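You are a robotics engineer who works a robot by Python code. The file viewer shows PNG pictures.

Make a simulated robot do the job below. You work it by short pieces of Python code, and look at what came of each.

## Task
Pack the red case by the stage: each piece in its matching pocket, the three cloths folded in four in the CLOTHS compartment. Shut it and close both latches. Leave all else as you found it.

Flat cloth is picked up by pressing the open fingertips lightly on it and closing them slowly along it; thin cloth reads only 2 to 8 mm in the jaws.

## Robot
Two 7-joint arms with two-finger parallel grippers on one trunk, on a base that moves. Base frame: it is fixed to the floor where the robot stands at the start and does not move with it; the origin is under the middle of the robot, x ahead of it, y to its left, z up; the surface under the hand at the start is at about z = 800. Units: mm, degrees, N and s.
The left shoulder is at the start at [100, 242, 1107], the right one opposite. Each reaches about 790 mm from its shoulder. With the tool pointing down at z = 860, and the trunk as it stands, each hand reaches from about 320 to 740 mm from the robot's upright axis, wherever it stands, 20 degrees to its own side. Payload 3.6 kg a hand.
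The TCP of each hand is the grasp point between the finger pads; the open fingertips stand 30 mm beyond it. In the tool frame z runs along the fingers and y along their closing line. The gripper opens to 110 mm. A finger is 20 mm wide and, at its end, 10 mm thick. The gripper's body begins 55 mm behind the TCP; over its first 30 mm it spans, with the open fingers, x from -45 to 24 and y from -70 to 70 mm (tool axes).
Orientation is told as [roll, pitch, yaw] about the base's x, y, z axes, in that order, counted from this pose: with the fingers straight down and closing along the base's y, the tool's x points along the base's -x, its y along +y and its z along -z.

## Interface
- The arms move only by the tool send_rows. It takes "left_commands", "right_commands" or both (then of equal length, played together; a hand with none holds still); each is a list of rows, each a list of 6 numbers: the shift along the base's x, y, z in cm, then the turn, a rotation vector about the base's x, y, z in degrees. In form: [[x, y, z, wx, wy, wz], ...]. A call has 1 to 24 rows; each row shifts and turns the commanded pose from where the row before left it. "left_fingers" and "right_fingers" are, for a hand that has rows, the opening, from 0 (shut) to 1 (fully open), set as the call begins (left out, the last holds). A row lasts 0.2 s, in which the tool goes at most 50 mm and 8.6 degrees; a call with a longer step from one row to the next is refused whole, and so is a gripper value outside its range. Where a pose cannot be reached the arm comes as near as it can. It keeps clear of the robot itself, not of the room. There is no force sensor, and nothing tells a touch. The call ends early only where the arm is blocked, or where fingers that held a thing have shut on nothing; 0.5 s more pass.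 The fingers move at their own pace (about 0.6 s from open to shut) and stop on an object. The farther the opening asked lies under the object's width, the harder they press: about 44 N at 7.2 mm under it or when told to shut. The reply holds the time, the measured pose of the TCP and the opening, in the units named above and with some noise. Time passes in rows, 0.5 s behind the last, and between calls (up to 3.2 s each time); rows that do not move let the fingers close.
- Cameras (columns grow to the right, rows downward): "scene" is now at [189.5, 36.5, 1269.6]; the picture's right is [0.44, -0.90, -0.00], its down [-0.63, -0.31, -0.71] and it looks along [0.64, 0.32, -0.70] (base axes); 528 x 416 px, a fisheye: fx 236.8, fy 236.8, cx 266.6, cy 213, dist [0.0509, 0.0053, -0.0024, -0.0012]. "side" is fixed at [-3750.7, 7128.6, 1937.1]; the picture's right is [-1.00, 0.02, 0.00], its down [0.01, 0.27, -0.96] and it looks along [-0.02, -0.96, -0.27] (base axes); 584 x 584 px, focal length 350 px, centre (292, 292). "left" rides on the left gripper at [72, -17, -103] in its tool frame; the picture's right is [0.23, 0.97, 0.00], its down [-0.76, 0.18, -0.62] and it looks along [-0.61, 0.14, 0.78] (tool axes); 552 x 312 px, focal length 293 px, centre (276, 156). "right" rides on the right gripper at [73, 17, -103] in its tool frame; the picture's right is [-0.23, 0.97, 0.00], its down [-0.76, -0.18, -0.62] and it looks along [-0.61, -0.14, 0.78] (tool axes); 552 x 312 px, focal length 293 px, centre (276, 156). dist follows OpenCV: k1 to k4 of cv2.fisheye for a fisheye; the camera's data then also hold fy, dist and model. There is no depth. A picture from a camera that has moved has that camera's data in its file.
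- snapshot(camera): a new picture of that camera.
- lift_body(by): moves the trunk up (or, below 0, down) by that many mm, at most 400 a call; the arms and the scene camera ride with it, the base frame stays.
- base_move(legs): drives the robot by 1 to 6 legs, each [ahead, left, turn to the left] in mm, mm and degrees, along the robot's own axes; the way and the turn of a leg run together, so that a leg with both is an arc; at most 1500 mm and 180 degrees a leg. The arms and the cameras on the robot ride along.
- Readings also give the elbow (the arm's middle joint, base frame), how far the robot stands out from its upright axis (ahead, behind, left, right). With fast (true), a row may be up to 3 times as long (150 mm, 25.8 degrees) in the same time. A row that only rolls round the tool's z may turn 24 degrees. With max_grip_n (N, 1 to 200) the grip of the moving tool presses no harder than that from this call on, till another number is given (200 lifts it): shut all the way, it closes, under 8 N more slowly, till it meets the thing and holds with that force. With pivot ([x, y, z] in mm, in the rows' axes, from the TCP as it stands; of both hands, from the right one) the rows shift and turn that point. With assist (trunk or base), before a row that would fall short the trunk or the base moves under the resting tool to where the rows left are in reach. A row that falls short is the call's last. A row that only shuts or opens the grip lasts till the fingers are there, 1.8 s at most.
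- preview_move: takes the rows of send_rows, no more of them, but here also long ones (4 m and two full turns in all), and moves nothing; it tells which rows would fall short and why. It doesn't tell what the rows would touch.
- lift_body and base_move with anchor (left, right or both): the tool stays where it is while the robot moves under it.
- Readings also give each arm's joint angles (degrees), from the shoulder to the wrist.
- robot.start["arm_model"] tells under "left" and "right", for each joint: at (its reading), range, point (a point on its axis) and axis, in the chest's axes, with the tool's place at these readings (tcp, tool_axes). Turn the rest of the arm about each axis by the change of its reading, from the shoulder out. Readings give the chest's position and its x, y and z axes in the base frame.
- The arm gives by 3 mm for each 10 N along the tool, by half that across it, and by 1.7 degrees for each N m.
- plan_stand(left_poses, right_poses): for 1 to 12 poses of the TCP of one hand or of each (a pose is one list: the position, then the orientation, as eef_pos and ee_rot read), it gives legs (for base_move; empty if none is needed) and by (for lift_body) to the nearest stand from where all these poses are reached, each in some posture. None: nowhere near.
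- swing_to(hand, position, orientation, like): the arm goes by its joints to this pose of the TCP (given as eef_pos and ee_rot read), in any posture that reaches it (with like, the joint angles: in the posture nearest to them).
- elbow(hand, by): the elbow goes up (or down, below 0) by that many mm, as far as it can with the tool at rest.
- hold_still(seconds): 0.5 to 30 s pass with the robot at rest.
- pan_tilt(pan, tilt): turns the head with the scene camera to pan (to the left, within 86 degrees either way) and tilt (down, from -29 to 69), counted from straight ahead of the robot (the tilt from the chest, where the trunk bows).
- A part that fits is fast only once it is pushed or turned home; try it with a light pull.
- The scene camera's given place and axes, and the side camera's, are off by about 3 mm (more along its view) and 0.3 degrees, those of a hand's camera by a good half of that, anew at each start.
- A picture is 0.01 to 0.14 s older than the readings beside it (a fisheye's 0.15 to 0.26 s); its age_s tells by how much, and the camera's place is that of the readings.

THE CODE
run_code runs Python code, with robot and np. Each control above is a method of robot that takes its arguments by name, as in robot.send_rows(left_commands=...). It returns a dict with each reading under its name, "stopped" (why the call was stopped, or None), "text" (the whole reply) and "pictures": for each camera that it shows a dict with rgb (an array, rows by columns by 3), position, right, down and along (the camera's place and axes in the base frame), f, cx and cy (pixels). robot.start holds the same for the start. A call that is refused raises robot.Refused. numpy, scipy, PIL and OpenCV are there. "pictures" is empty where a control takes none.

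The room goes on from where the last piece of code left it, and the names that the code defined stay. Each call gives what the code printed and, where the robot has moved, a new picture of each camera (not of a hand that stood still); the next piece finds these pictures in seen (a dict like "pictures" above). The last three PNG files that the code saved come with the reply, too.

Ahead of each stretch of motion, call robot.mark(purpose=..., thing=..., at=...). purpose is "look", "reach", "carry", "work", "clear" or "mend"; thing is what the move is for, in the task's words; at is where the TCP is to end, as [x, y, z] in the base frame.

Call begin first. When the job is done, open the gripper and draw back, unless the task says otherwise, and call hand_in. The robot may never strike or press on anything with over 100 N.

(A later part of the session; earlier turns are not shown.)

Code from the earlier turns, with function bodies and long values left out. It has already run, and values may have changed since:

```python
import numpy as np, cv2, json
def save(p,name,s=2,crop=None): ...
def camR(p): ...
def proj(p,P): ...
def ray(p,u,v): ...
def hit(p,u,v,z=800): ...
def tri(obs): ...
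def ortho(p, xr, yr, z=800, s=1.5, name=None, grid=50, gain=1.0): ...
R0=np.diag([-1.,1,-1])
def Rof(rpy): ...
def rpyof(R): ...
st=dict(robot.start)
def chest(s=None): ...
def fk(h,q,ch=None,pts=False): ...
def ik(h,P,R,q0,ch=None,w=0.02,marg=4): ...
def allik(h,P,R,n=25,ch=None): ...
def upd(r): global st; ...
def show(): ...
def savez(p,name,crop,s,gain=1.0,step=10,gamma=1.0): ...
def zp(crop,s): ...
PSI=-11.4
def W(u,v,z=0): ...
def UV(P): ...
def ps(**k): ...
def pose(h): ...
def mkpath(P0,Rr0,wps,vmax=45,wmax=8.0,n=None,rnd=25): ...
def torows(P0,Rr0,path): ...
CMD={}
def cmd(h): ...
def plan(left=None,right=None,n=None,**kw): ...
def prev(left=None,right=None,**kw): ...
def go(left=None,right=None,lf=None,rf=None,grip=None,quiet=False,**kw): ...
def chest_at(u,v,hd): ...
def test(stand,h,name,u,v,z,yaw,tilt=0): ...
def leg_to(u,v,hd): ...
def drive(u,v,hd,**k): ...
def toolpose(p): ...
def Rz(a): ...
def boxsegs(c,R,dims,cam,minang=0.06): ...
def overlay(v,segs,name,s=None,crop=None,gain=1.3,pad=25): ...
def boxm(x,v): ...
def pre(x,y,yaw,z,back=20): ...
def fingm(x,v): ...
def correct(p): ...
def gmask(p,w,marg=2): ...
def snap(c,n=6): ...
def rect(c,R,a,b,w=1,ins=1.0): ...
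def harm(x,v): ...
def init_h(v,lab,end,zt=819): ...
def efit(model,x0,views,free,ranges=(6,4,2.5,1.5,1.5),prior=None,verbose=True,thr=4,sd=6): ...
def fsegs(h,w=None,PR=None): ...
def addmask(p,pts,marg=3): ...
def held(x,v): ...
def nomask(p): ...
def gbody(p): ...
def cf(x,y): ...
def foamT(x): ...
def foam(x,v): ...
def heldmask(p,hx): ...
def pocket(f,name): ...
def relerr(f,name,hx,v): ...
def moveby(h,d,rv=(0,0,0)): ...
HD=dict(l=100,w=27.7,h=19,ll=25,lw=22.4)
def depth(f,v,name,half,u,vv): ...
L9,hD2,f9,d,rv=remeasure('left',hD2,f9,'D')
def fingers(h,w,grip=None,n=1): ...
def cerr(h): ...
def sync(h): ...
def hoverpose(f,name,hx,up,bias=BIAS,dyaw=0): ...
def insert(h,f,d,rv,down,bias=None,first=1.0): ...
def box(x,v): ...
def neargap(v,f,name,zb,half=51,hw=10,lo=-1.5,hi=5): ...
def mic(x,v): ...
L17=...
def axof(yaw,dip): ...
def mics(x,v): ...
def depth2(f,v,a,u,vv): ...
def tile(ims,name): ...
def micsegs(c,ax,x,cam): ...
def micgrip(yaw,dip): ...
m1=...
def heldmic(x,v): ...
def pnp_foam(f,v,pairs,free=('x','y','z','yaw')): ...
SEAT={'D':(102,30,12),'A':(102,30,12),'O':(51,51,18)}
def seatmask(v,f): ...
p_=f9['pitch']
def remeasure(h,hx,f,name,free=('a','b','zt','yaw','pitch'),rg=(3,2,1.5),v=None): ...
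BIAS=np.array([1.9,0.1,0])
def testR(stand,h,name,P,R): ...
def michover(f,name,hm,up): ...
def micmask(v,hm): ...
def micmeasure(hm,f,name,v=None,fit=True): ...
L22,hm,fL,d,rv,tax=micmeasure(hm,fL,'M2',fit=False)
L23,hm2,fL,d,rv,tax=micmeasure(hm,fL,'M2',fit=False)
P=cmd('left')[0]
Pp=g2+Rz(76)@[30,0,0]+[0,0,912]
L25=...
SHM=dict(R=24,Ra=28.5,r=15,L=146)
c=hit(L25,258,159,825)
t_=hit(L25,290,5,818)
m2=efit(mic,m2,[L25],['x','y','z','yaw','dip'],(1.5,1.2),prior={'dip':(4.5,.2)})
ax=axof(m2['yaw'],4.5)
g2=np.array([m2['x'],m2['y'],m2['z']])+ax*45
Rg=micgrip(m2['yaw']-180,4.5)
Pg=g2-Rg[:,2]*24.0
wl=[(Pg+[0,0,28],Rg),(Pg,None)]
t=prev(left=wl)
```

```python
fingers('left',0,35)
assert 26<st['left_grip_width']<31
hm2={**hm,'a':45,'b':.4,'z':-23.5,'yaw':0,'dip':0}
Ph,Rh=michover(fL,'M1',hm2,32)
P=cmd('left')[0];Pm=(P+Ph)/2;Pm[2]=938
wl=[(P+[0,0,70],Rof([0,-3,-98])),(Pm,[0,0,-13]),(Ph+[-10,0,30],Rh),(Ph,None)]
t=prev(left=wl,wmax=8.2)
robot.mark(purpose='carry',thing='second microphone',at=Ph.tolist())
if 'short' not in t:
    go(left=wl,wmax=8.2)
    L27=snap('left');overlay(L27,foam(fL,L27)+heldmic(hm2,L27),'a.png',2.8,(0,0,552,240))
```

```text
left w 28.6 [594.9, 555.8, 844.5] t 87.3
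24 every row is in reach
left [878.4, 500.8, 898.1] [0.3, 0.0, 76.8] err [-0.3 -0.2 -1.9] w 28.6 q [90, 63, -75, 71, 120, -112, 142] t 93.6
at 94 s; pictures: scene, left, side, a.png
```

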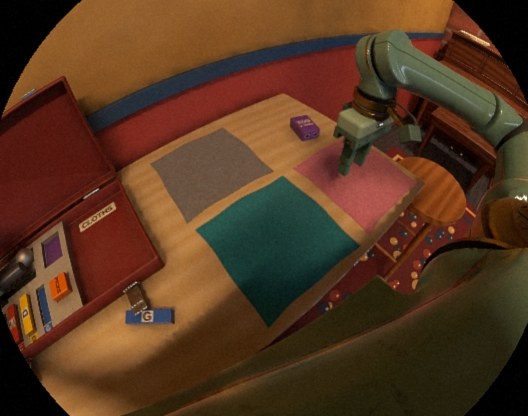

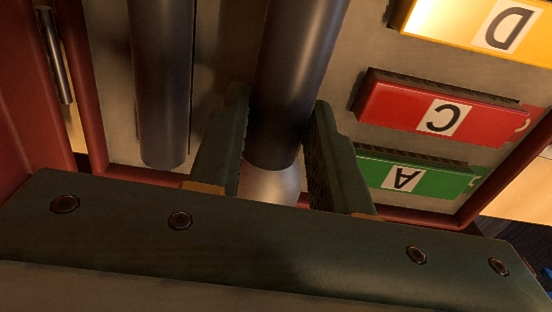

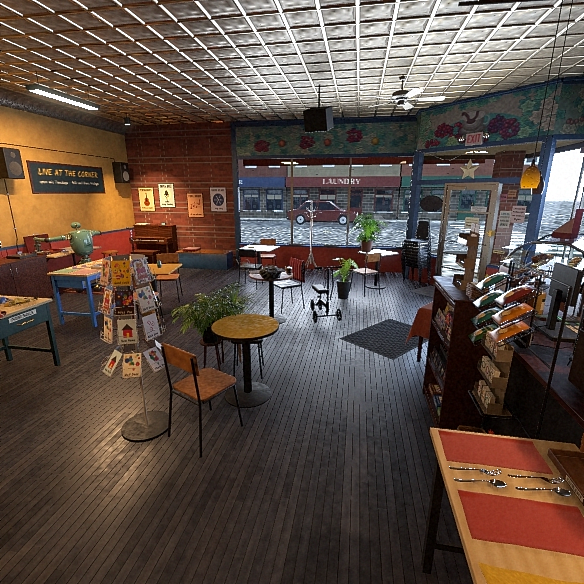

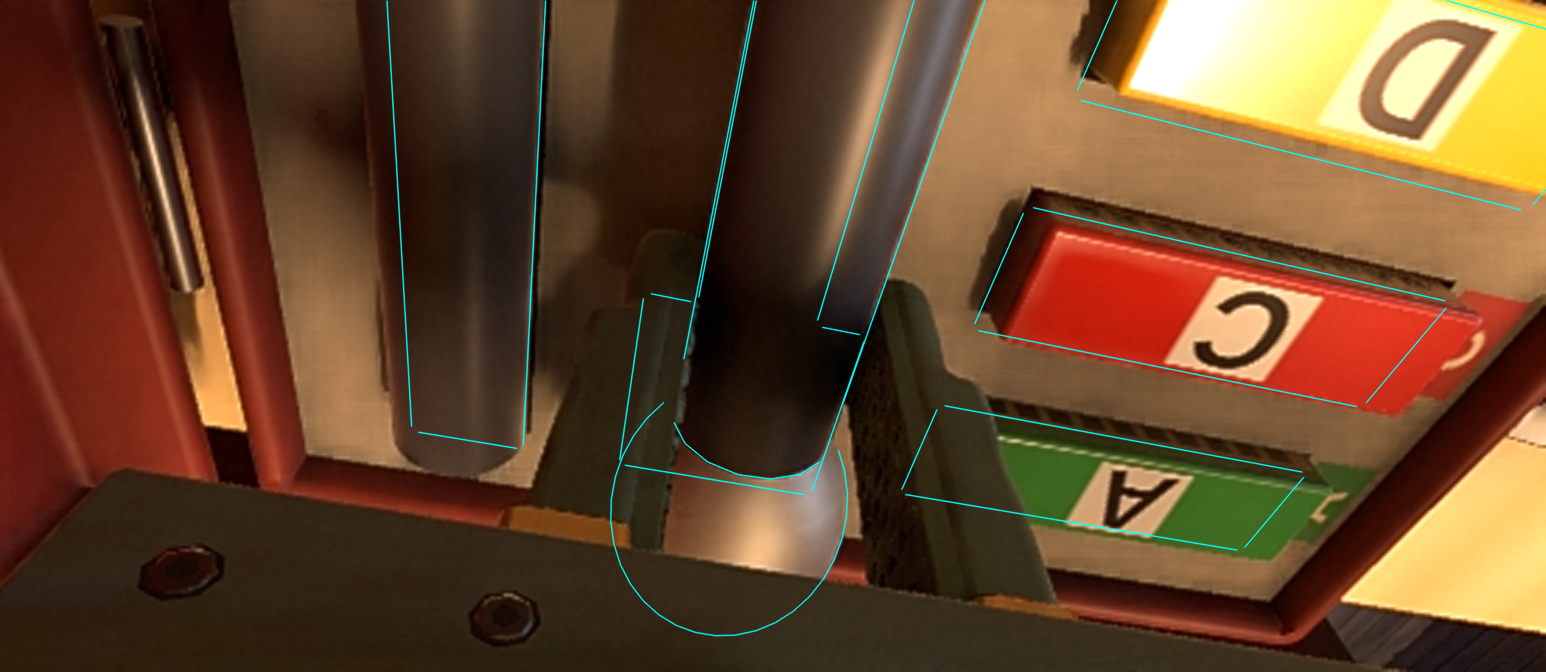

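```python
savez(L27,'a.png',(340,0,552,200),7,1.5,gamma=.8)
savez(L27,'b.png',(70,0,260,200),7,1.5,gamma=.8)
```

```text
at 94 s; pictures: a.png, b.png
```

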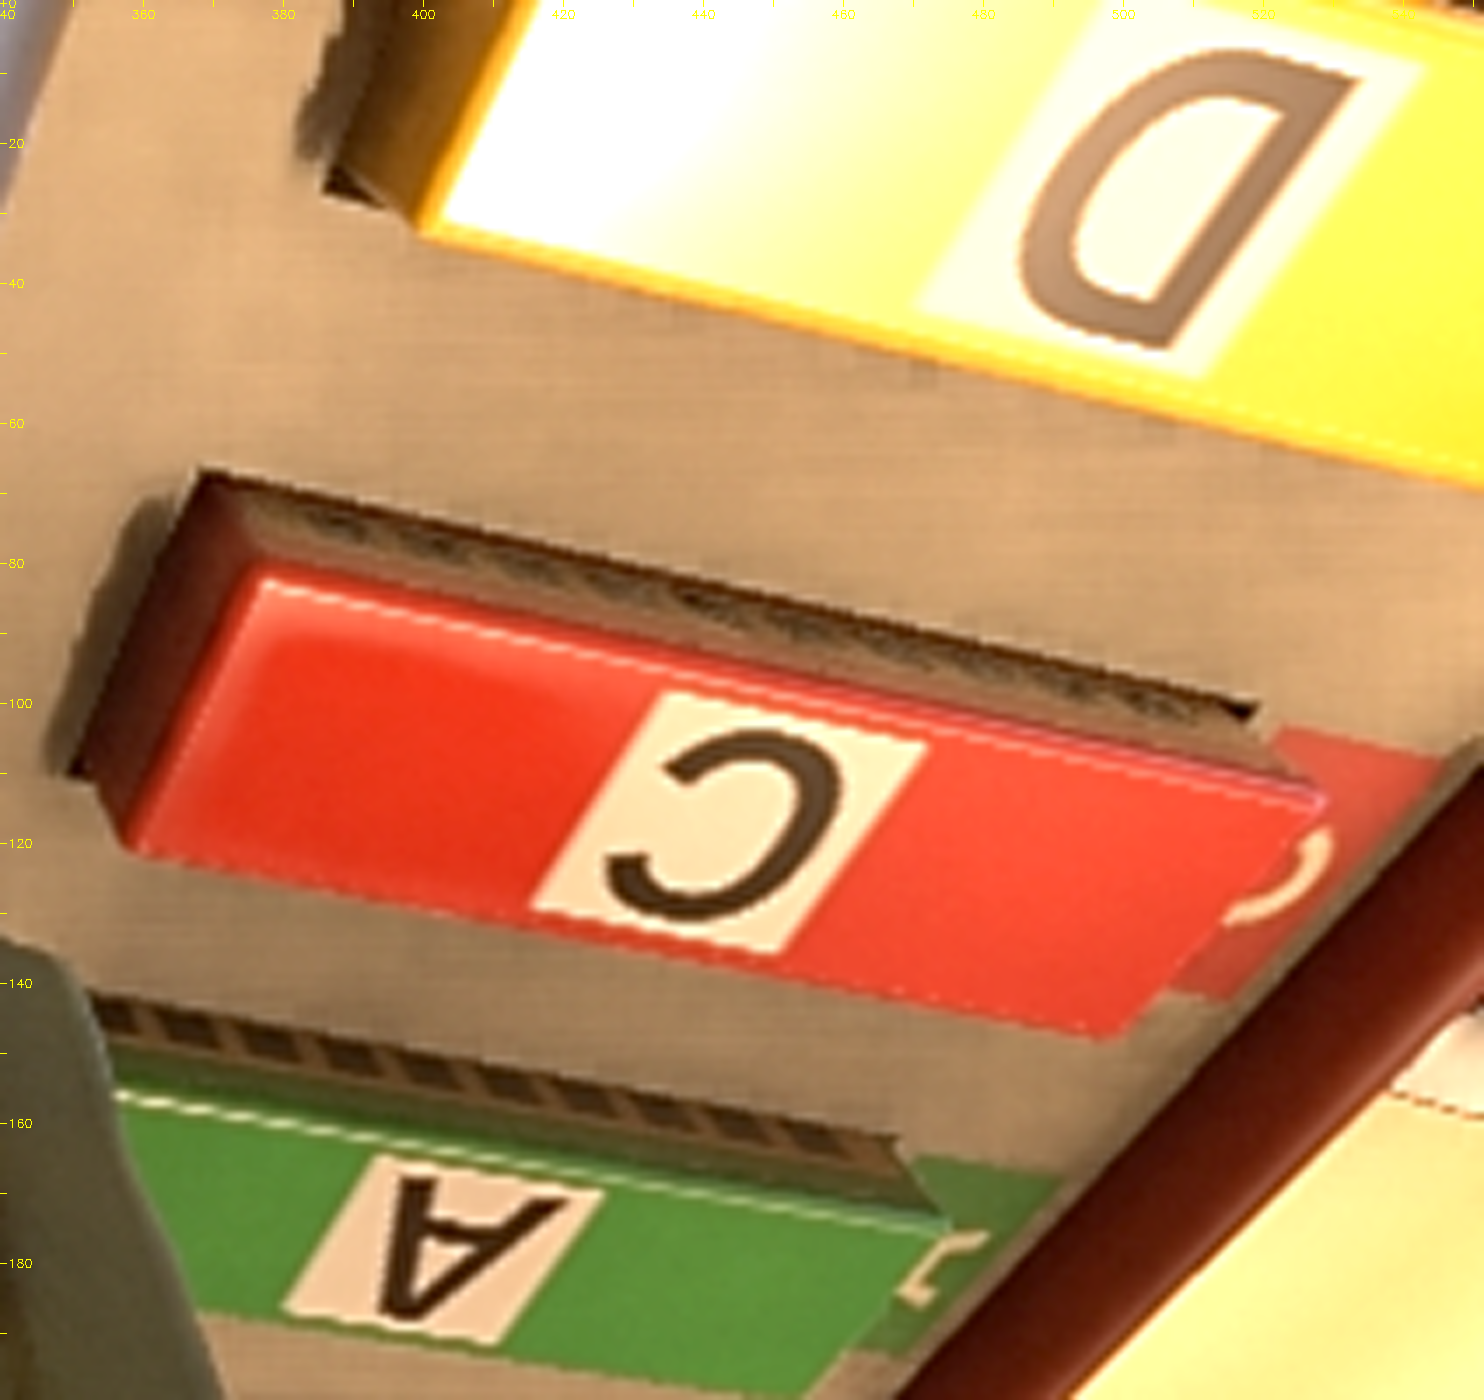

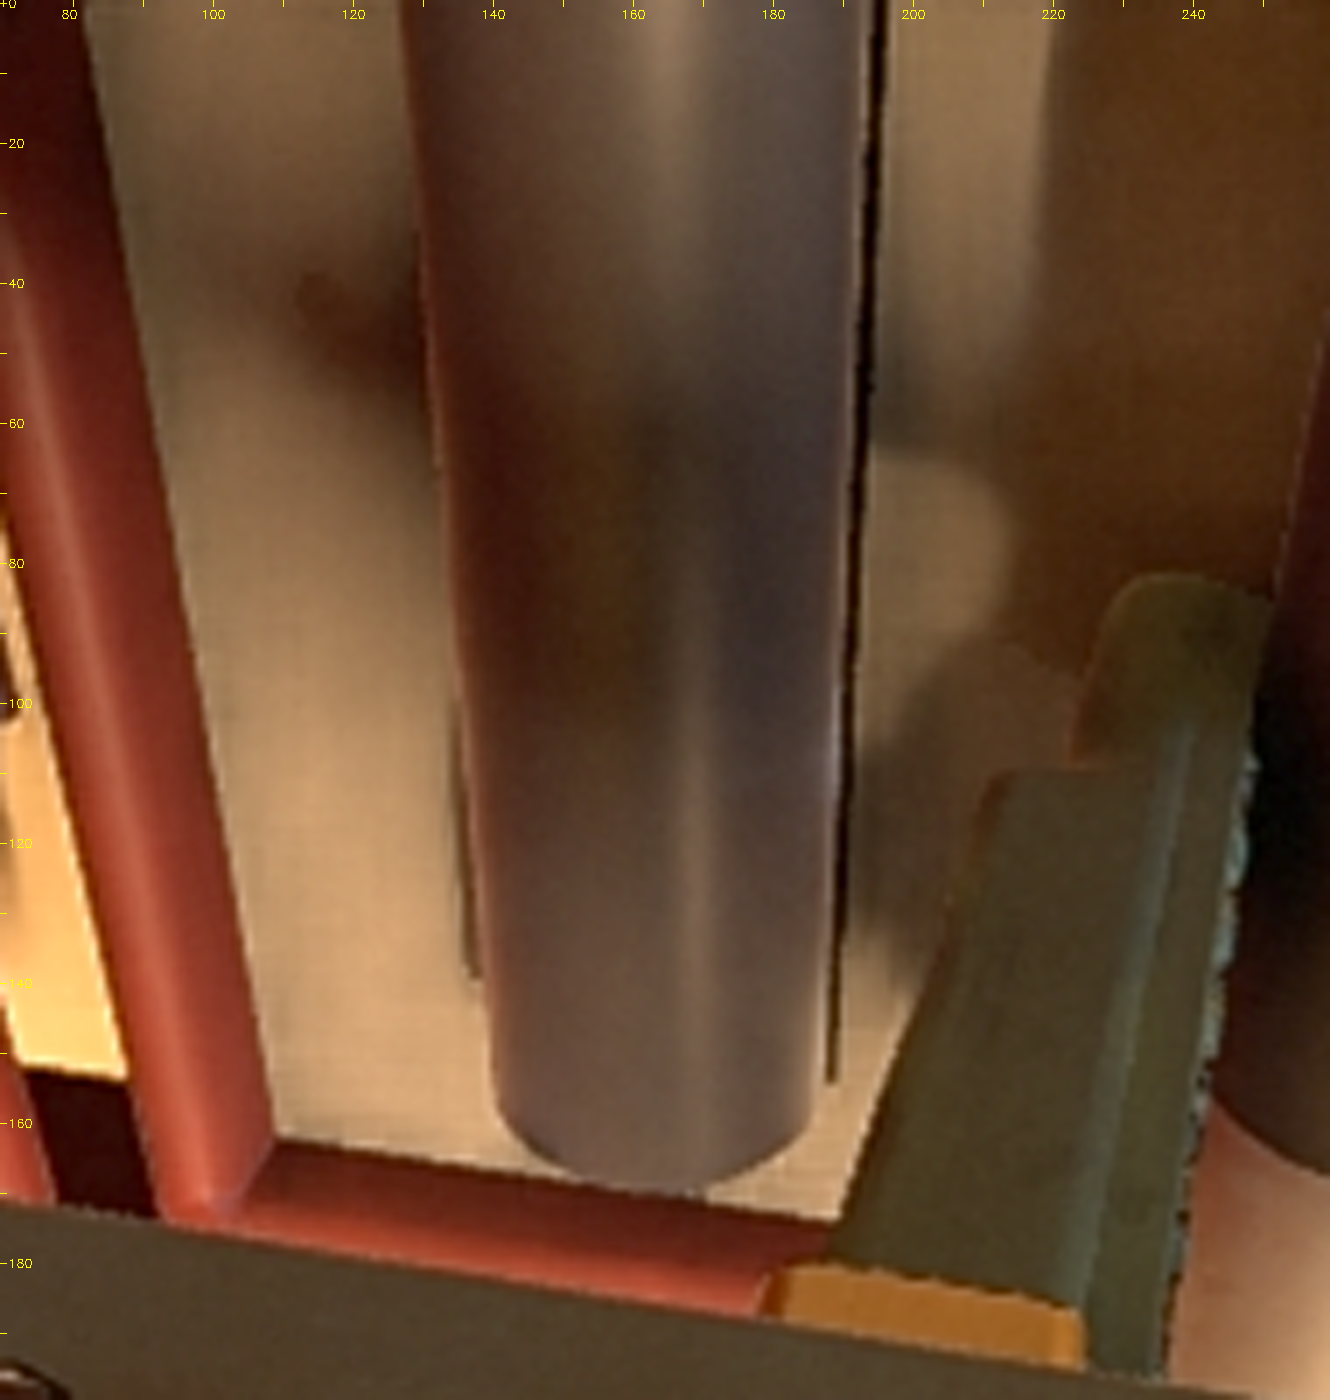

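```python
za=zp((340,0),7);zb=zp((70,0),7);tb2=fL['m2b']+25.47+fL['ml']
prs=[((51,15),za(321,194)),((51,p_-15),za(199,466)),((51,p_+15),za(66,775)),((-51,p_-15),za(1260,704)),((-51,2*p_-15),za(902,1136)),((163-13.6,tb2),zb(836,1083))]
fN=pnp_foam({**fL,'rx':0,'ry':0},L27,prs)
fN2=pnp_foam(fN,L27,prs,('x','y','z','yaw','rx','ry'))
c,Rf=foamT(fN)
print('foam corner',Rf.T@(hit(L27,*zb(274,1137),fN['z'])-c))
hc=pocket(fN,'M2')+Rf@[0,3.7,6]
q={**L27,'mask2':None}
ms=efit(mic,dict(x=hc[0],y=hc[1],z=hc[2],yaw=fN['yaw']+90,dip=0,**SHM),[q],['x','y','z','yaw','dip','L'],(3,2,1.5),sd=2)
tl=np.array([ms['x'],ms['y'],ms['z']])+axof(ms['yaw'],ms['dip'])*ms['L'];print('tail in foam frame',Rf.T@(tl-c),'channel end',tb2)
hm2=efit(heldmic,hm2,[L27],['a','b','z','yaw'],(2,1.5,1.2))
def micerr(v,hm,f,name,along=3.2):
    P,R=toolpose(v);Rt=R@R0;c=P+Rt@[hm['a'],hm['b'],hm['z']];ax=Rt@axof(180+hm['yaw'],hm['dip']);_,Rf=foamT(f)
    s=1 if name=='M2' else -1;tax=Rf[:,1]*s
    d=pocket(f,name)+tax*along+Rf[:,2]*6.5-c;rv=np.degrees(np.cross(ax,tax))
    print('head to go (fwd,left,up)',(Rf.T@d).round(2),'turn',(Rf.T@rv).round(2));return d-np.cross(np.radians(rv),c-P),rv
d,rv=micerr(L27,hm2,fN,'M1');micerr(L27,hm2,fN2,'M1')
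overlay(L27,foam(fN,L27)+mic(ms,L27)+heldmic(hm2,L27),'a.png',2.8,(0,0,552,240))
```

```text
pnp [767.7 467.2 834.2 -12.7] 0.4
pnp [ 7.678e+02  4.671e+02  8.348e+02 -1.270e+01 -4.000e-01 -1.000e-01] 0.2
foam corner [206.1750663  144.82734285   0.        ]
{'x': 922.94, 'y': 414.41, 'z': 843.65, 'yaw': 77.56, 'dip': -1.51, 'L': 135.52} n 127 med 0.2
tail in foam frame [162.37551844 118.21775531  13.05192231] channel end 125.18985955102238
{'a': 46.45, 'b': 0.65, 'z': -25.04, 'yaw': 0.17} n 146 med 0.13
head to go (fwd,left,up) [ -1.05  -7.03 -32.69] turn [-0.   -0.    0.24]
head to go (fwd,left,up) [ -1.01  -6.76 -32.69] turn [-0.43 -0.    0.28]
at 94 s; pictures: a.png
```

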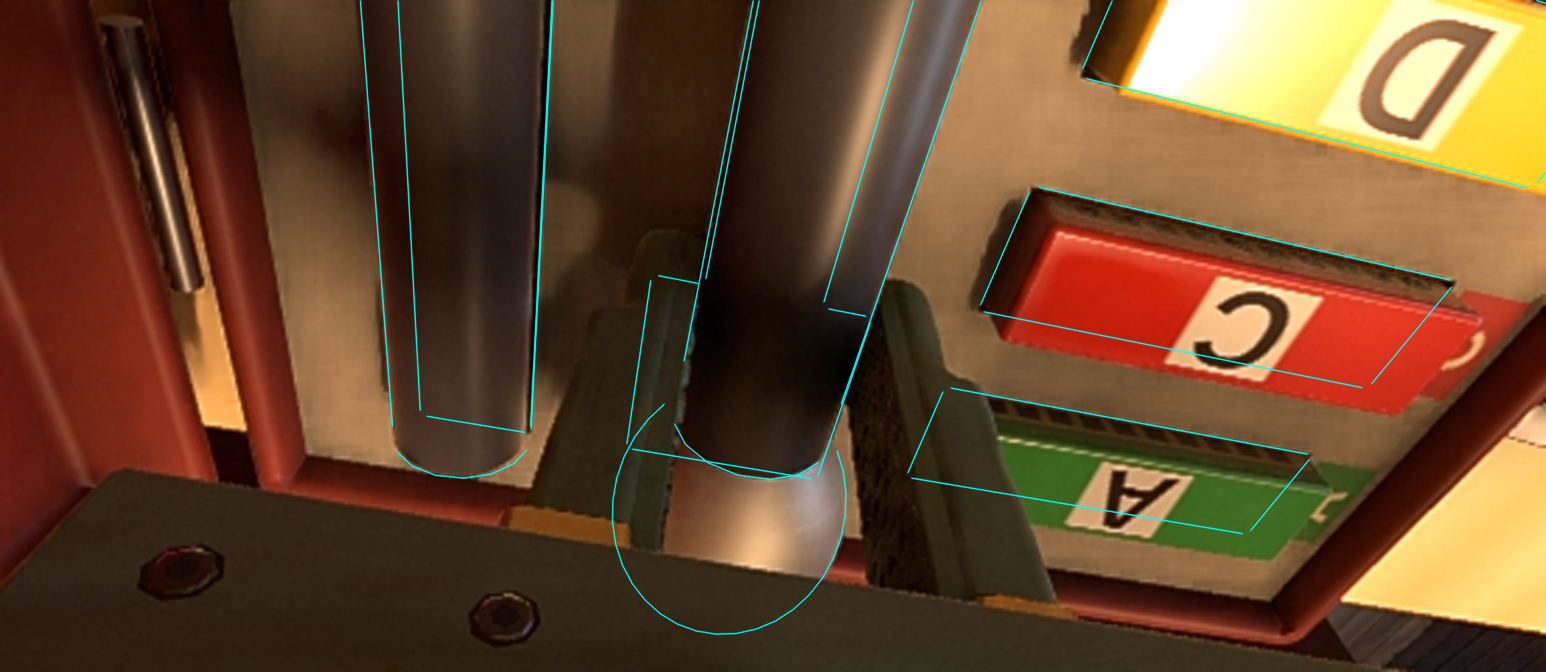

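```python
e0=cerr('left')
go(left=[moveby('left',[d[0],d[1],-10],rv),moveby('left',d+[0,0,8],rv),moveby('left',d+[0,0,1.2],rv)],n=5,rnd=0);print('give',cerr('left')-e0)
L28=snap('left');h3=efit(heldmic,hm2,[L28],['a','b','z','yaw'],(2,1.5,1.2));micerr(L28,hm2,fN,'M1')
overlay(L28,foam(fN,L28)+heldmic(hm2,L28),'a.png',2.8,(0,0,552,240))
```

```text
left [876.3, 494.3, 866.8] [0.3, 0.1, 76.8] err [-0.1 -0.  -1.7] w 28.6 q [86, 62, -75, 71, 117, -107, 140] t 95.5
give [0.28129395 0.1697995  0.18476975]
{'a': 44.55, 'b': -0.05, 'z': -22.94, 'yaw': 0.13} n 151 med 0.08
head to go (fwd,left,up) [-0.35 -0.01 -1.39] turn [ 0.05 -0.    0.23]
at 96 s; pictures: scene, left, side, a.png
```

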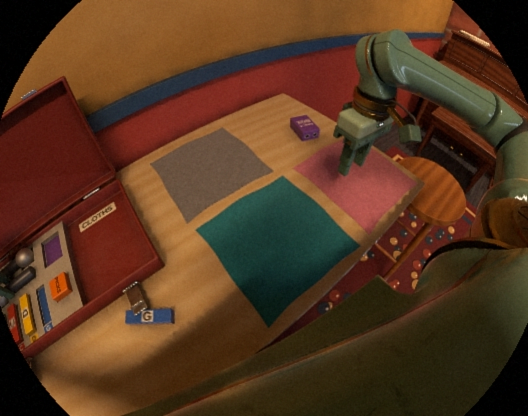

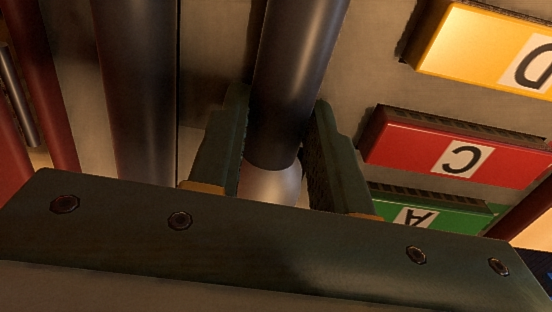

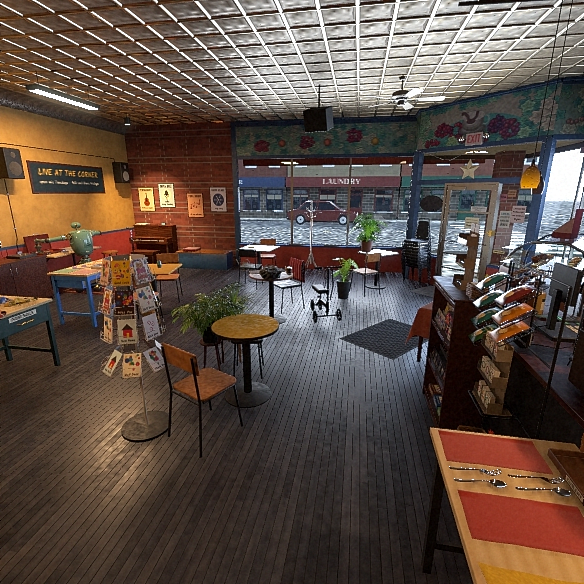

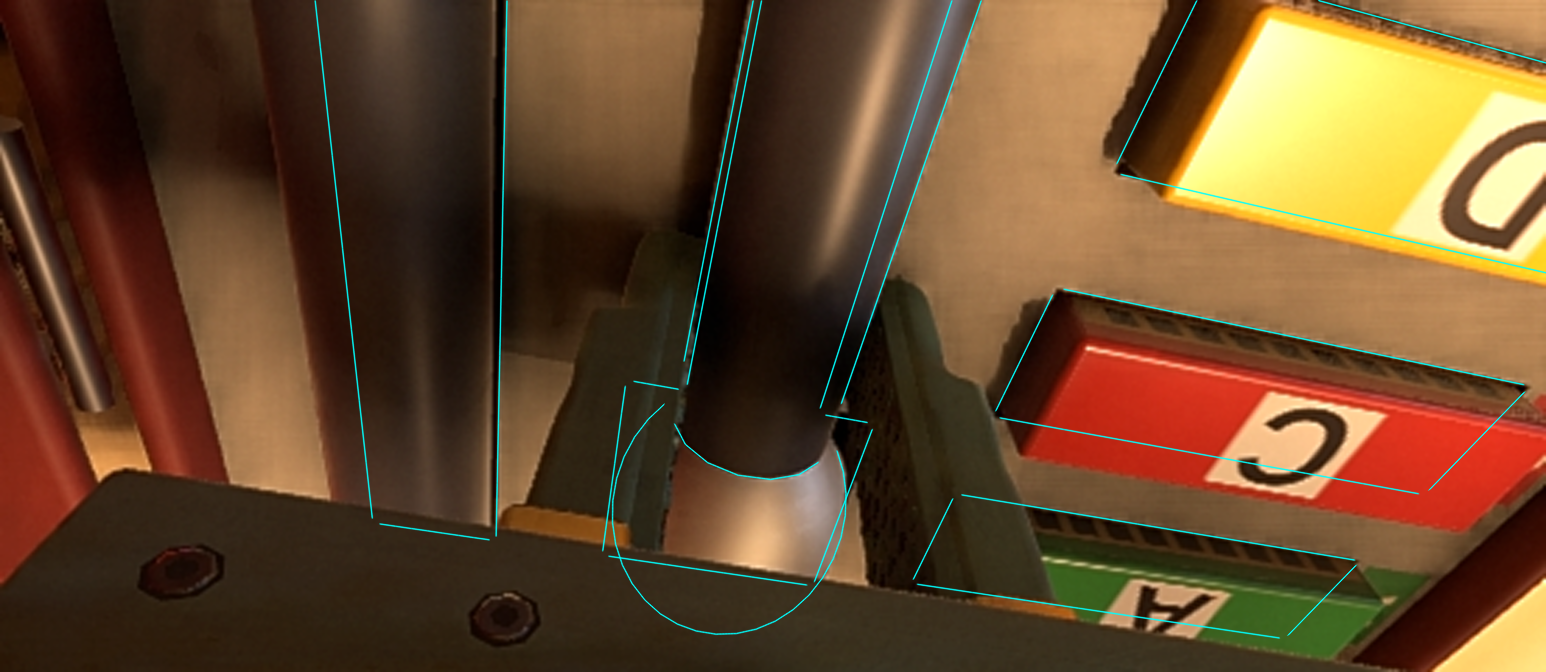

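```python
robot.mark(purpose='clear',thing='second microphone',at=(cmd('left')[0]+[0,0,60]).tolist())
fingers('left',43)
L29=snap('left')
hs=efit(heldmic,hm2,[L29],['a','b','z','yaw','dip'],(4,3,2,1.5))
overlay(L29,heldmic(hs,L29),'a.png',4,(190,0,400,220),1.8)
SEAT['M1']=(0,0,0)
for stand in ((100,90,0),(90,80,-5),(100,50,-5),(80,80,-10)):
    testR(stand,'left','G',[529,211,900],Rof([0,0,46]))
    testR(stand,'left','G',[529,211,838],Rof([0,0,46]))
    testR(stand,'left','Gp',pocket(f9,'G')+Rz(-12.8)@[-22,0,45],Rof([0,0,-12.8]))
```

```text
left w 42.5 [876.3, 494.6, 867.3] t 96.3
{'a': 44.66, 'b': -0.33, 'z': -25.08, 'yaw': -0.14, 'dip': -0.09} n 235 med 0.1
(100, 90, 0) left G [ 117.   58. -110.  136.  118.  -94.  163.] 0.0 0.0
(100, 90, 0) left G [ 101.   58. -105.  134.  105.  -94.  163.] 0.0 0.0
(100, 90, 0) left Gp [ 100.   66.  -93.   82.  121. -102.   46.] 0.0 0.0
(90, 80, -5) left G [ 114.   69. -106.  138.  119. -100.  163.] 0.0 0.0
(90, 80, -5) left G [  98.   68. -103.  136.  104.  -95.  161.] 0.0 0.0
(90, 80, -5) left Gp [ 100.   74.  -92.   82.  121. -102.   43.] 0.0 0.0
(100, 50, -5) left G [ 109.   76. -101.  140.  120. -103.  159.] 0.0 0.0
(100, 50, -5) left G [  96.   75. -101.  138.  104.  -95.  155.] 0.0 0.0
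(100, 50, -5) left Gp [  99.   76.  -92.   80.  122. -102.   38.] 0.0 0.0
(80, 80, -10) left G [ 109.   77. -101.  140.  120. -104.  163.] 0.0 0.0
(80, 80, -10) left G [  96.   76. -101.  138.  104.  -95.  160.] 0.0 0.0
(80, 80, -10) left Gp [  99.   81.  -92.   83.  121. -101.   42.] 0.0 0.0
at 96 s; pictures: scene, left, side, a.png
```

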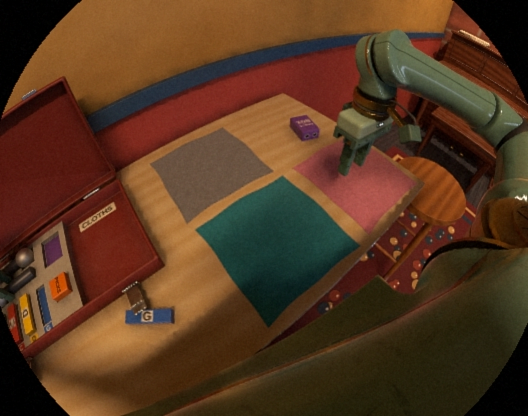

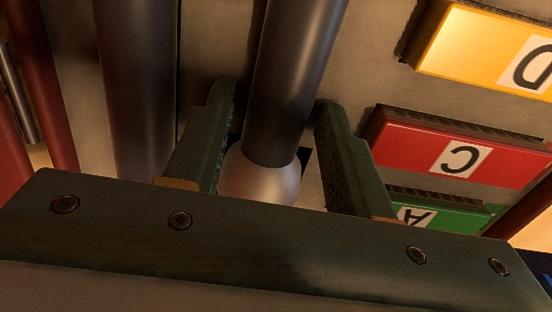

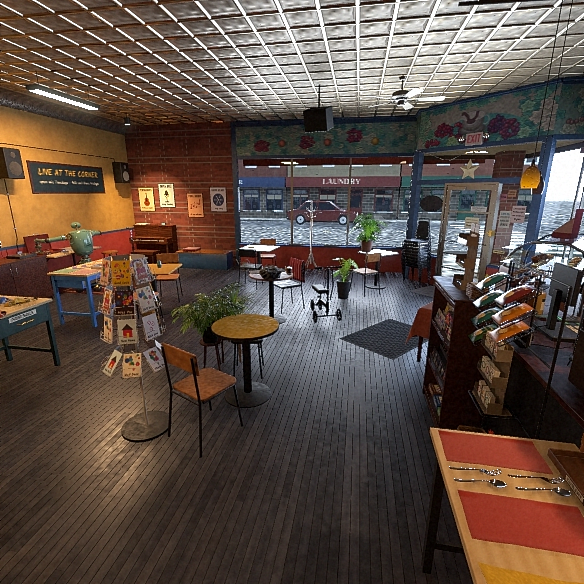

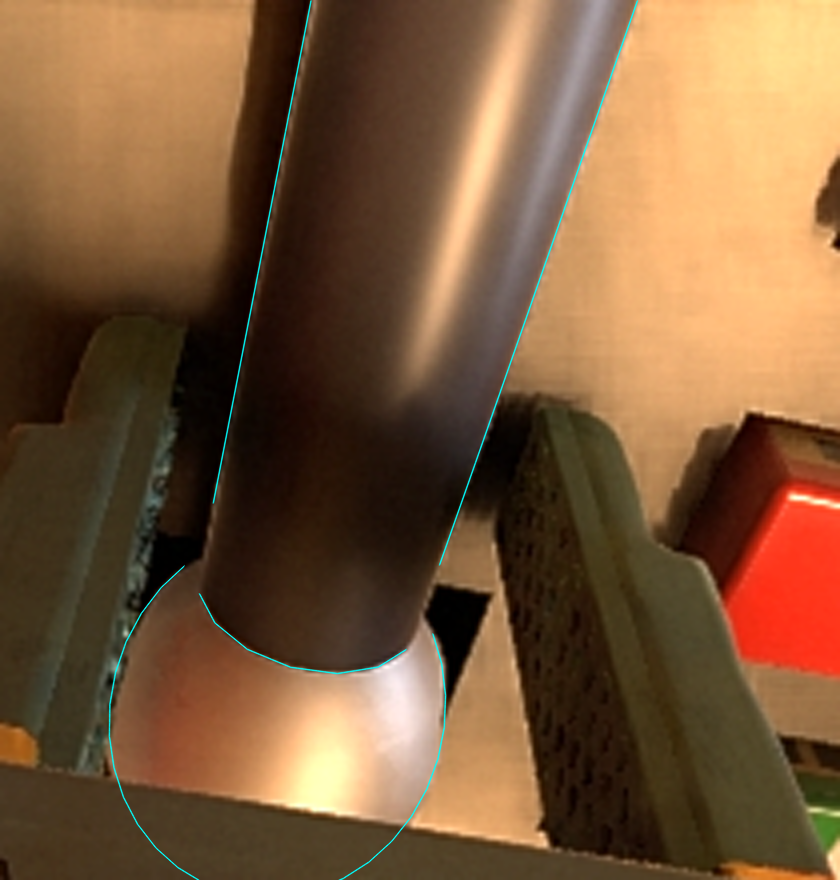

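```python
def ride_from(Pw,yaw,stand):
    """pose to take now so that, after driving to stand, the hand is at Pw, yaw"""
    x,y,h=st['robot x, y, heading'];h2=stand[2]+PSI
    return np.array([x,y,0])+Rz(h-h2)@(np.array(Pw,float)-W(stand[0],stand[1])),yaw+h-h2
SG=(65,60,-5)
gG=np.array([545.5,228,0])+Rz(46)@[-24,0,0]
Pn,yn=ride_from(gG+Rz(46)@[-5,0,0]+[0,0,912],46,SG)
P=cmd('left')[0];wl=[(P+[0,0,65],None),(Pn+[60,0,20],[0,0,yn+5]),(Pn,[0,0,yn])]
t=prev(left=wl)
robot.mark(purpose='reach',thing='harmonica G',at=(gG+[0,0,838]).tolist())
if 'short' not in t:
    go(left=wl);drive(*SG);show()
    L30=snap('left');savez(L30,'a.png',(120,0,450,220),4,1.3)
```

```text
10 every row is in reach
left [640.1, 360.0, 910.0] [0.6, -0.2, 40.9] err [-0.   0.4 -2. ] w 42.5 q [90, 70, -78, 135, 124, -114, 163] t 99.3
leg [ -35.3 -214.4    4.9] now u,v,hd [63.4 55.7] -5.0
left [523.9, 204.2, 911.0] [0.5, -0.3, 45.8] grip 42.5 q [90.0, 70.0, -78.0, 135.0, 124.0, -114.0, 164.0]
right [333.3, -394.6, 973.8] [0.0, -0.2, -10.5] grip 39.1 q [91.0, 83.0, -66.0, 134.0, 140.0, -124.0, 88.0]
base [73.2, 42.1, -16.4] chest [155.3, 18.6, 1117.6] t 101.5
at 102 s; pictures: scene, right, left, side, a.png
```

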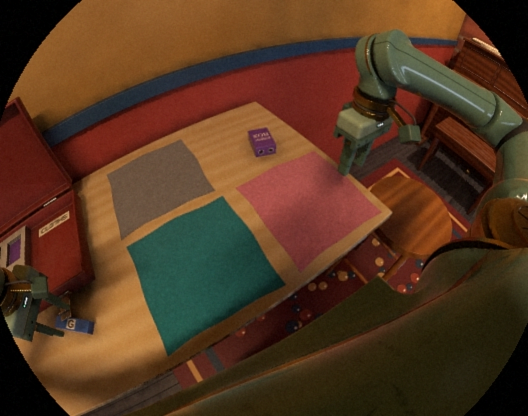

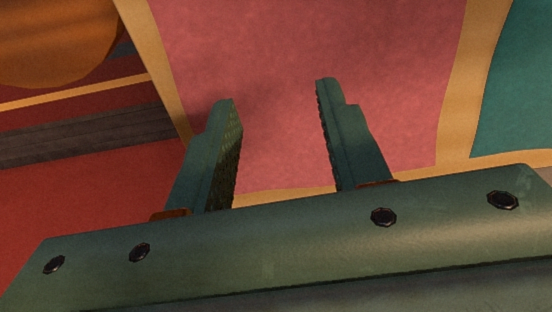

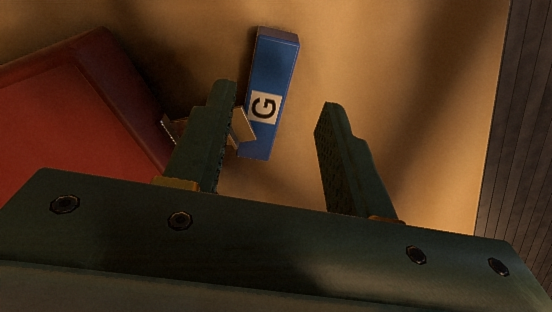

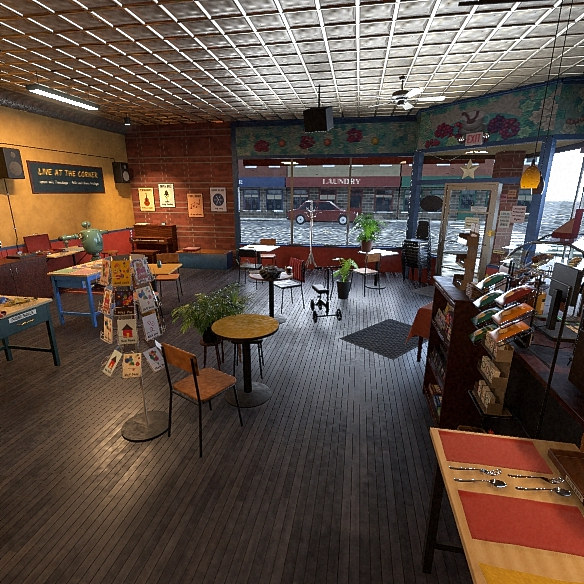

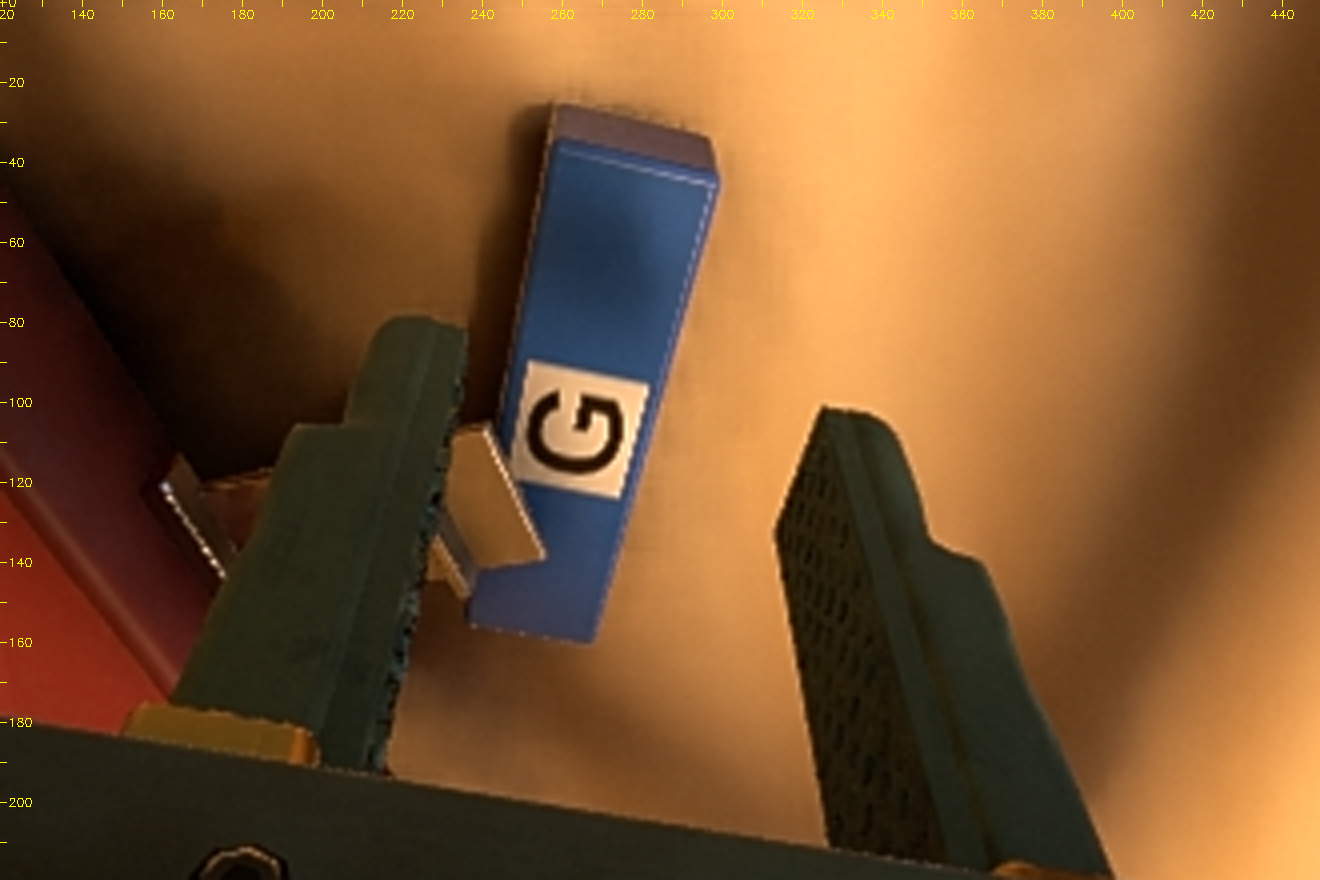

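```python
xg=efit(harm,init_h(L30,(264,106.5),(252,158),817),[L30],['x','y','yaw'],(3,2,1.5))
xg=efit(harm,xg,[L30],['x','y','yaw','zt'],(1.5,1.2))
overlay(L30,harm(xg,L30),'a.png',4,(180,0,380,200))
for uv in((241.5,105),(255.5,138.5)):
    X=hit(L30,*uv,xg['zt']+11);print(Rz(-xg['yaw'])@(X-[xg['x'],xg['y'],0]))
gG=np.array([xg['x'],xg['y'],xg['zt']+21.0])+Rz(xg['yaw'])@[-21,0,0]
wl=[(gG+[0,0,35],[0,0,xg['yaw']]),(gG,None)];t=prev(left=wl,vmax=30)
```

```text
half len 51.2
{'x': 550.29, 'y': 230.11, 'yaw': 45.86} n 180 med 0.13
{'x': 549.92, 'y': 229.53, 'yaw': 45.86, 'zt': 818.17} n 159 med 0.08
[ -4.81285335 -16.46860963 829.17217955]
[ 21.35264708  -1.6556804  829.17217955]
4 every row is in reach
at 102 s; pictures: scene, side, a.png
```

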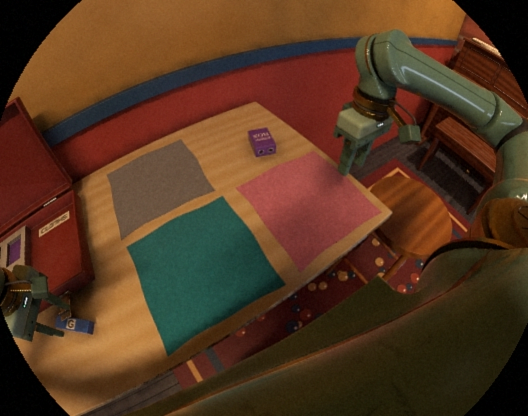

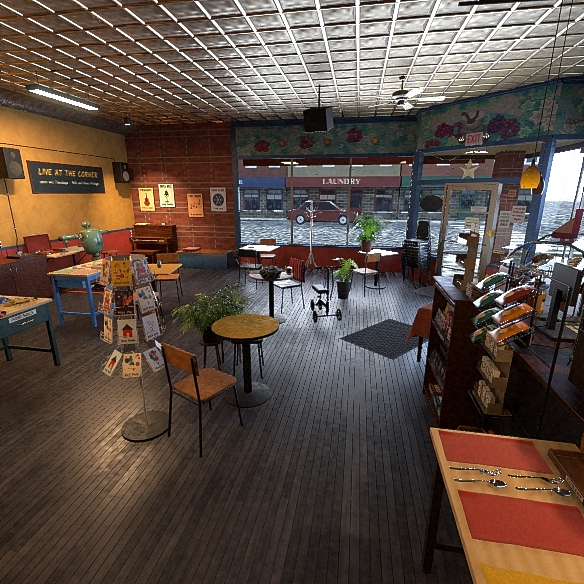

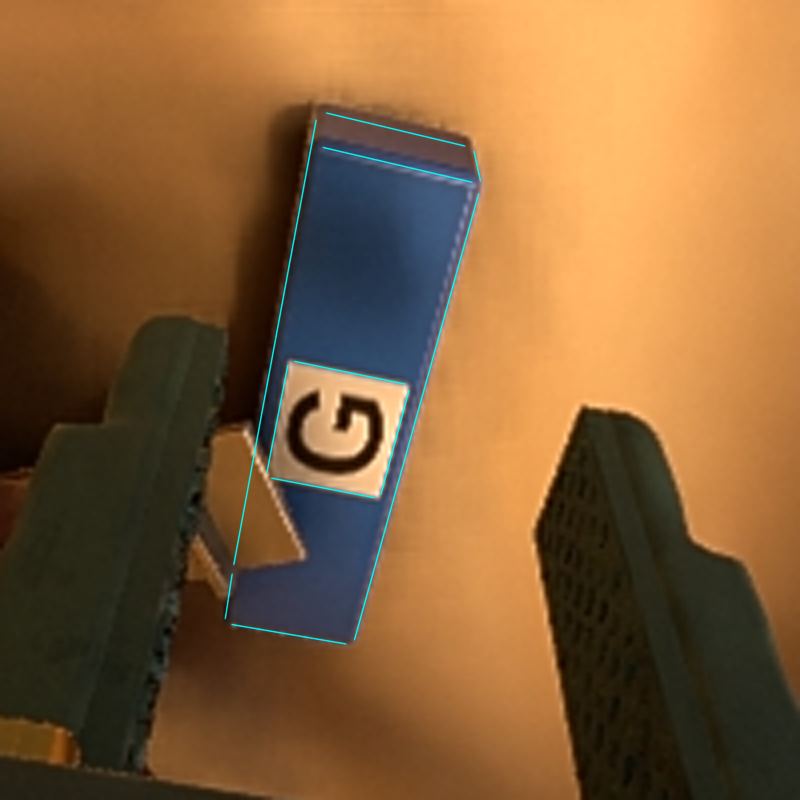

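```python
go(left=wl,vmax=30)
fingers('left',0,25)
assert 24<st['left_grip_width']<30
v=snap('left');hG=efit(held,dict(a=21,b=.6,zt=-21,yaw=0,pitch=0,roll=0,**HD),[nomask(v)],['a','b','zt','yaw'],(4,3,2,1.5))
Ph,Rh=hoverpose(f9,'G',hG,12,BIAS)
P=cmd('left')[0];o=W(-26,12,0)
wl=[(P+o*.15+[0,0,2.5],None),(P+o+[0,0,3.5],None),(P+o*1.1+[0,0,30],None),(P+o*.5+[0,0,80],Rof([0,0,38])),(Ph+[0,0,32],Rh),(Ph,None)]
t=prev(left=wl,vmax=36,rnd=7)
robot.mark(purpose='carry',thing='harmonica G',at=Ph.tolist())
if 'short' not in t:
    # the slide under the tab gets rows of its own so that no corner is cut there
    P0,Rr=cmd('left');head=[(P+o*.2+[0,0,2.5],Rr),(P+o*.6+[0,0,3],Rr),(P+o+[0,0,4],Rr)]
    path=head+mkpath(*head[-1],wl[2:],vmax=40,rnd=20)
    r=upd(robot.send_rows(left_commands=torows(P0,Rr,path)));CMD['left']=path[-1];show()
    L31=snap('left');overlay(L31,foam(f9,L31)+held(hG,L31),'a.png',2.8,(0,0,552,240))
```

```text
left [535.2, 214.6, 838.2] [0.0, 0.0, 45.9] err [-0.1  0.1 -1. ] w 42.5 q [78, 71, -80, 130, 106, -102, 153] t 102.7
left w 27.2 [535.5, 215.0, 838.5] t 103.9
{'a': 20.79, 'b': 0.77, 'zt': -19.93, 'yaw': -0.44} n 200 med 0.15
14 every row is in reach
left [733.6, 419.6, 886.3] [0.2, 0.3, -12.5] grip 27.0 q [79.0, 68.0, -62.0, 71.0, 117.0, -113.0, 42.0]
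right [333.6, -393.7, 974.2] [-0.1, -0.2, -10.5] grip 39.1 q [91.0, 83.0, -66.0, 134.0, 140.0, -124.0, 88.0]
base [73.2, 42.2, -16.4] chest [156.0, 19.3, 1117.7] t 107.5
at 108 s; pictures: scene, left, side, a.png
```

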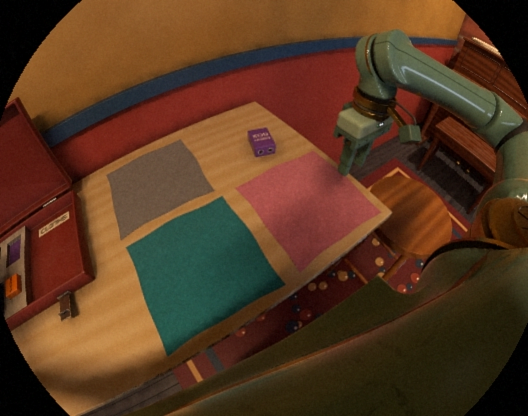

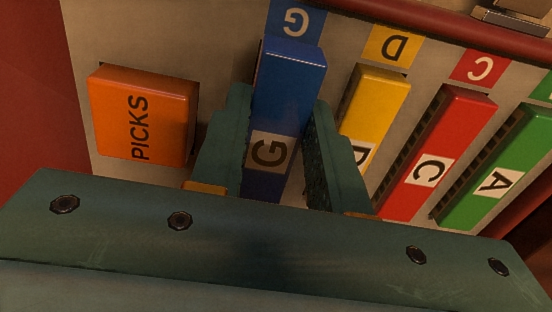

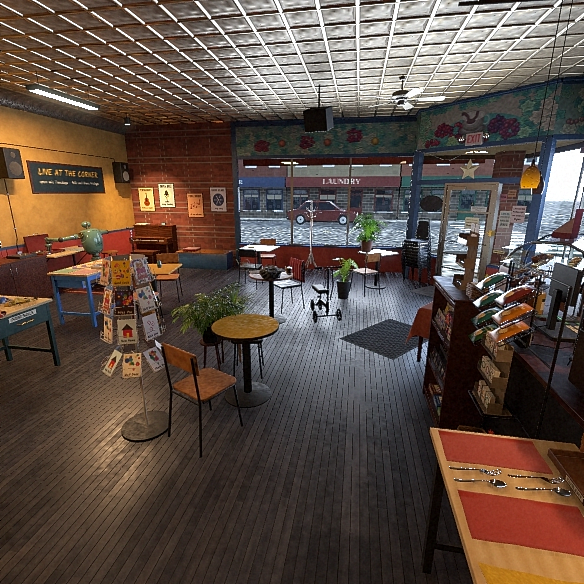

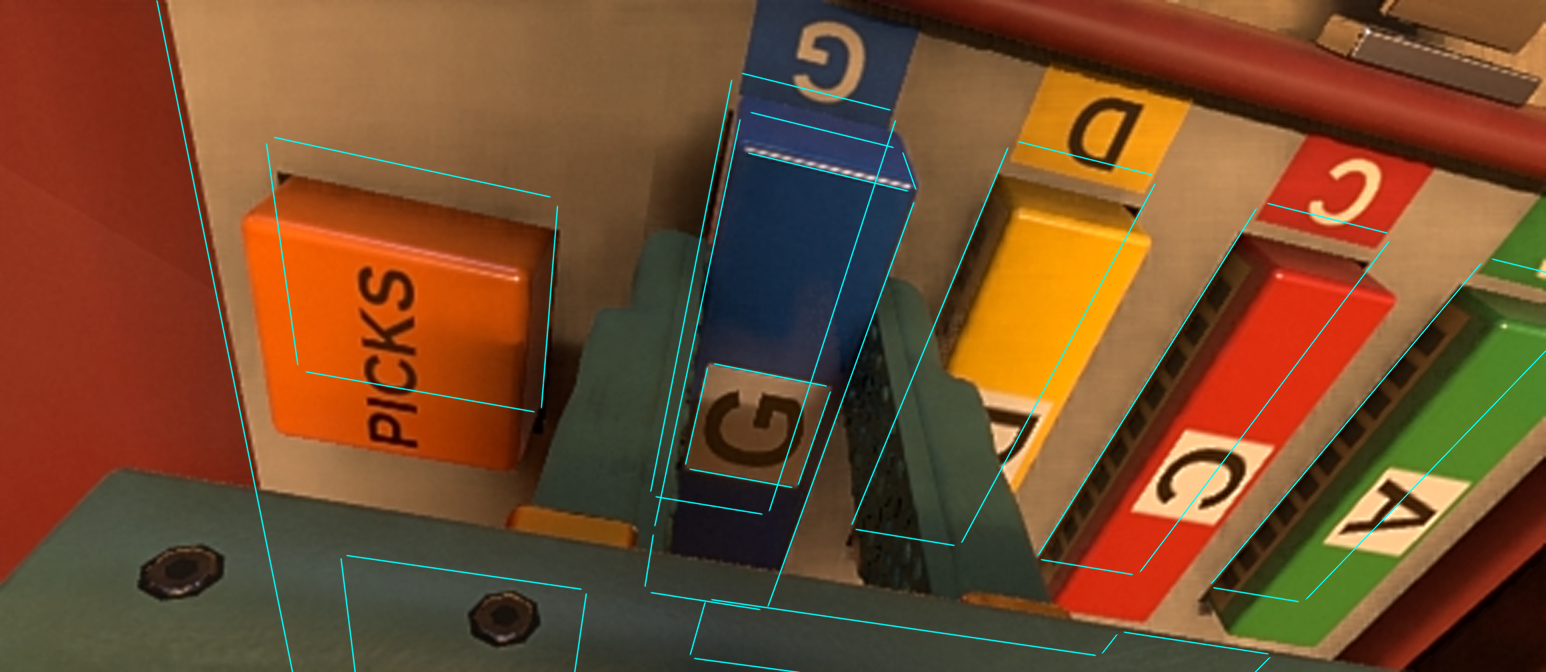

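```python
def foam2(x,v):
    c,R=foamT(x);S=[];cam=v['position']
    for name,l,w in [(k,x['hl'],x['hw']) for k in 'GDCA']+[('O',x['ol'],x['ow']),('P',x['pl'],x['pw'])]:
        p=pocket(x,name)
        for a,b,wt in rect(p,R,l,w,1,1.5):
            m=(a+b)/2;n=(m-p)/np.linalg.norm(m-p)
            S.append((a,b,1 if (name not in SEAT or (cam-m)@n>8) else 0))
        if name in 'GDCA':
            for s in(1,-1): S.append((p+R@[-55,s*15,0],p+R@[-66,s*15,0],.6))
    S.append((c+R@[-60,x['fr'],0],c+R@[205,x['fr'],0],.6))
    return S
def remeasure2(h,hx,f,name,free=('a','b','zt','yaw'),rg=(3,2,1.5),v=None):
    v=v or snap(h);v['mask2']=None
    if free: hx=efit(held,hx,[nomask(v)],list(free),(2,1.5,1.2))
    heldmask(v,hx)
    f=efit(foam2,f,[v],['x','y','z','yaw'],rg,verbose=False)
    f=efit(foam2,f,[v],['x','y','z','yaw','rx','ry'],(1.5,1.2),prior={'rx':(f['rx'],.3),'ry':(f['ry'],.3)})
    d,rv=relerr(f,name,hx,v);return v,hx,f,d,rv
z=zp((0,0),2.8)
fG=pnp_foam({**fL,'rx':-.3,'ry':0},L31,[((-51,-15),z(1003,174)),((-51,15),z(1143,208)),((-51,p_-15),z(1243,232)),((-51,2*p_-15),z(1463,285)),((5-26,-121-26),z(277,171)),((5-26,-121+26),z(559,231)),((51,2*p_-15),z(1201,602))])
L31,hG,fG,d,rv=remeasure2('left',hG,fG,'G',v=L31)
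overlay(L31,foam2(fG,L31),'a.png',2.8,(0,0,552,240))
```

```text
pnp [770.  465.1 834.8 -12.7] 1.2
{'a': 20.49, 'b': 0.63, 'zt': -19.55, 'yaw': -0.33} n 190 med 0.09
{'x': 770.25, 'y': 464.95, 'z': 834.44, 'yaw': -12.72, 'rx': -0.47, 'ry': -0.45} n 320 med 0.04
to go (along,across,up) [  5.52  -0.21 -12.95] turn [-0.63 -0.77  0.05]
at 108 s; pictures: a.png
```

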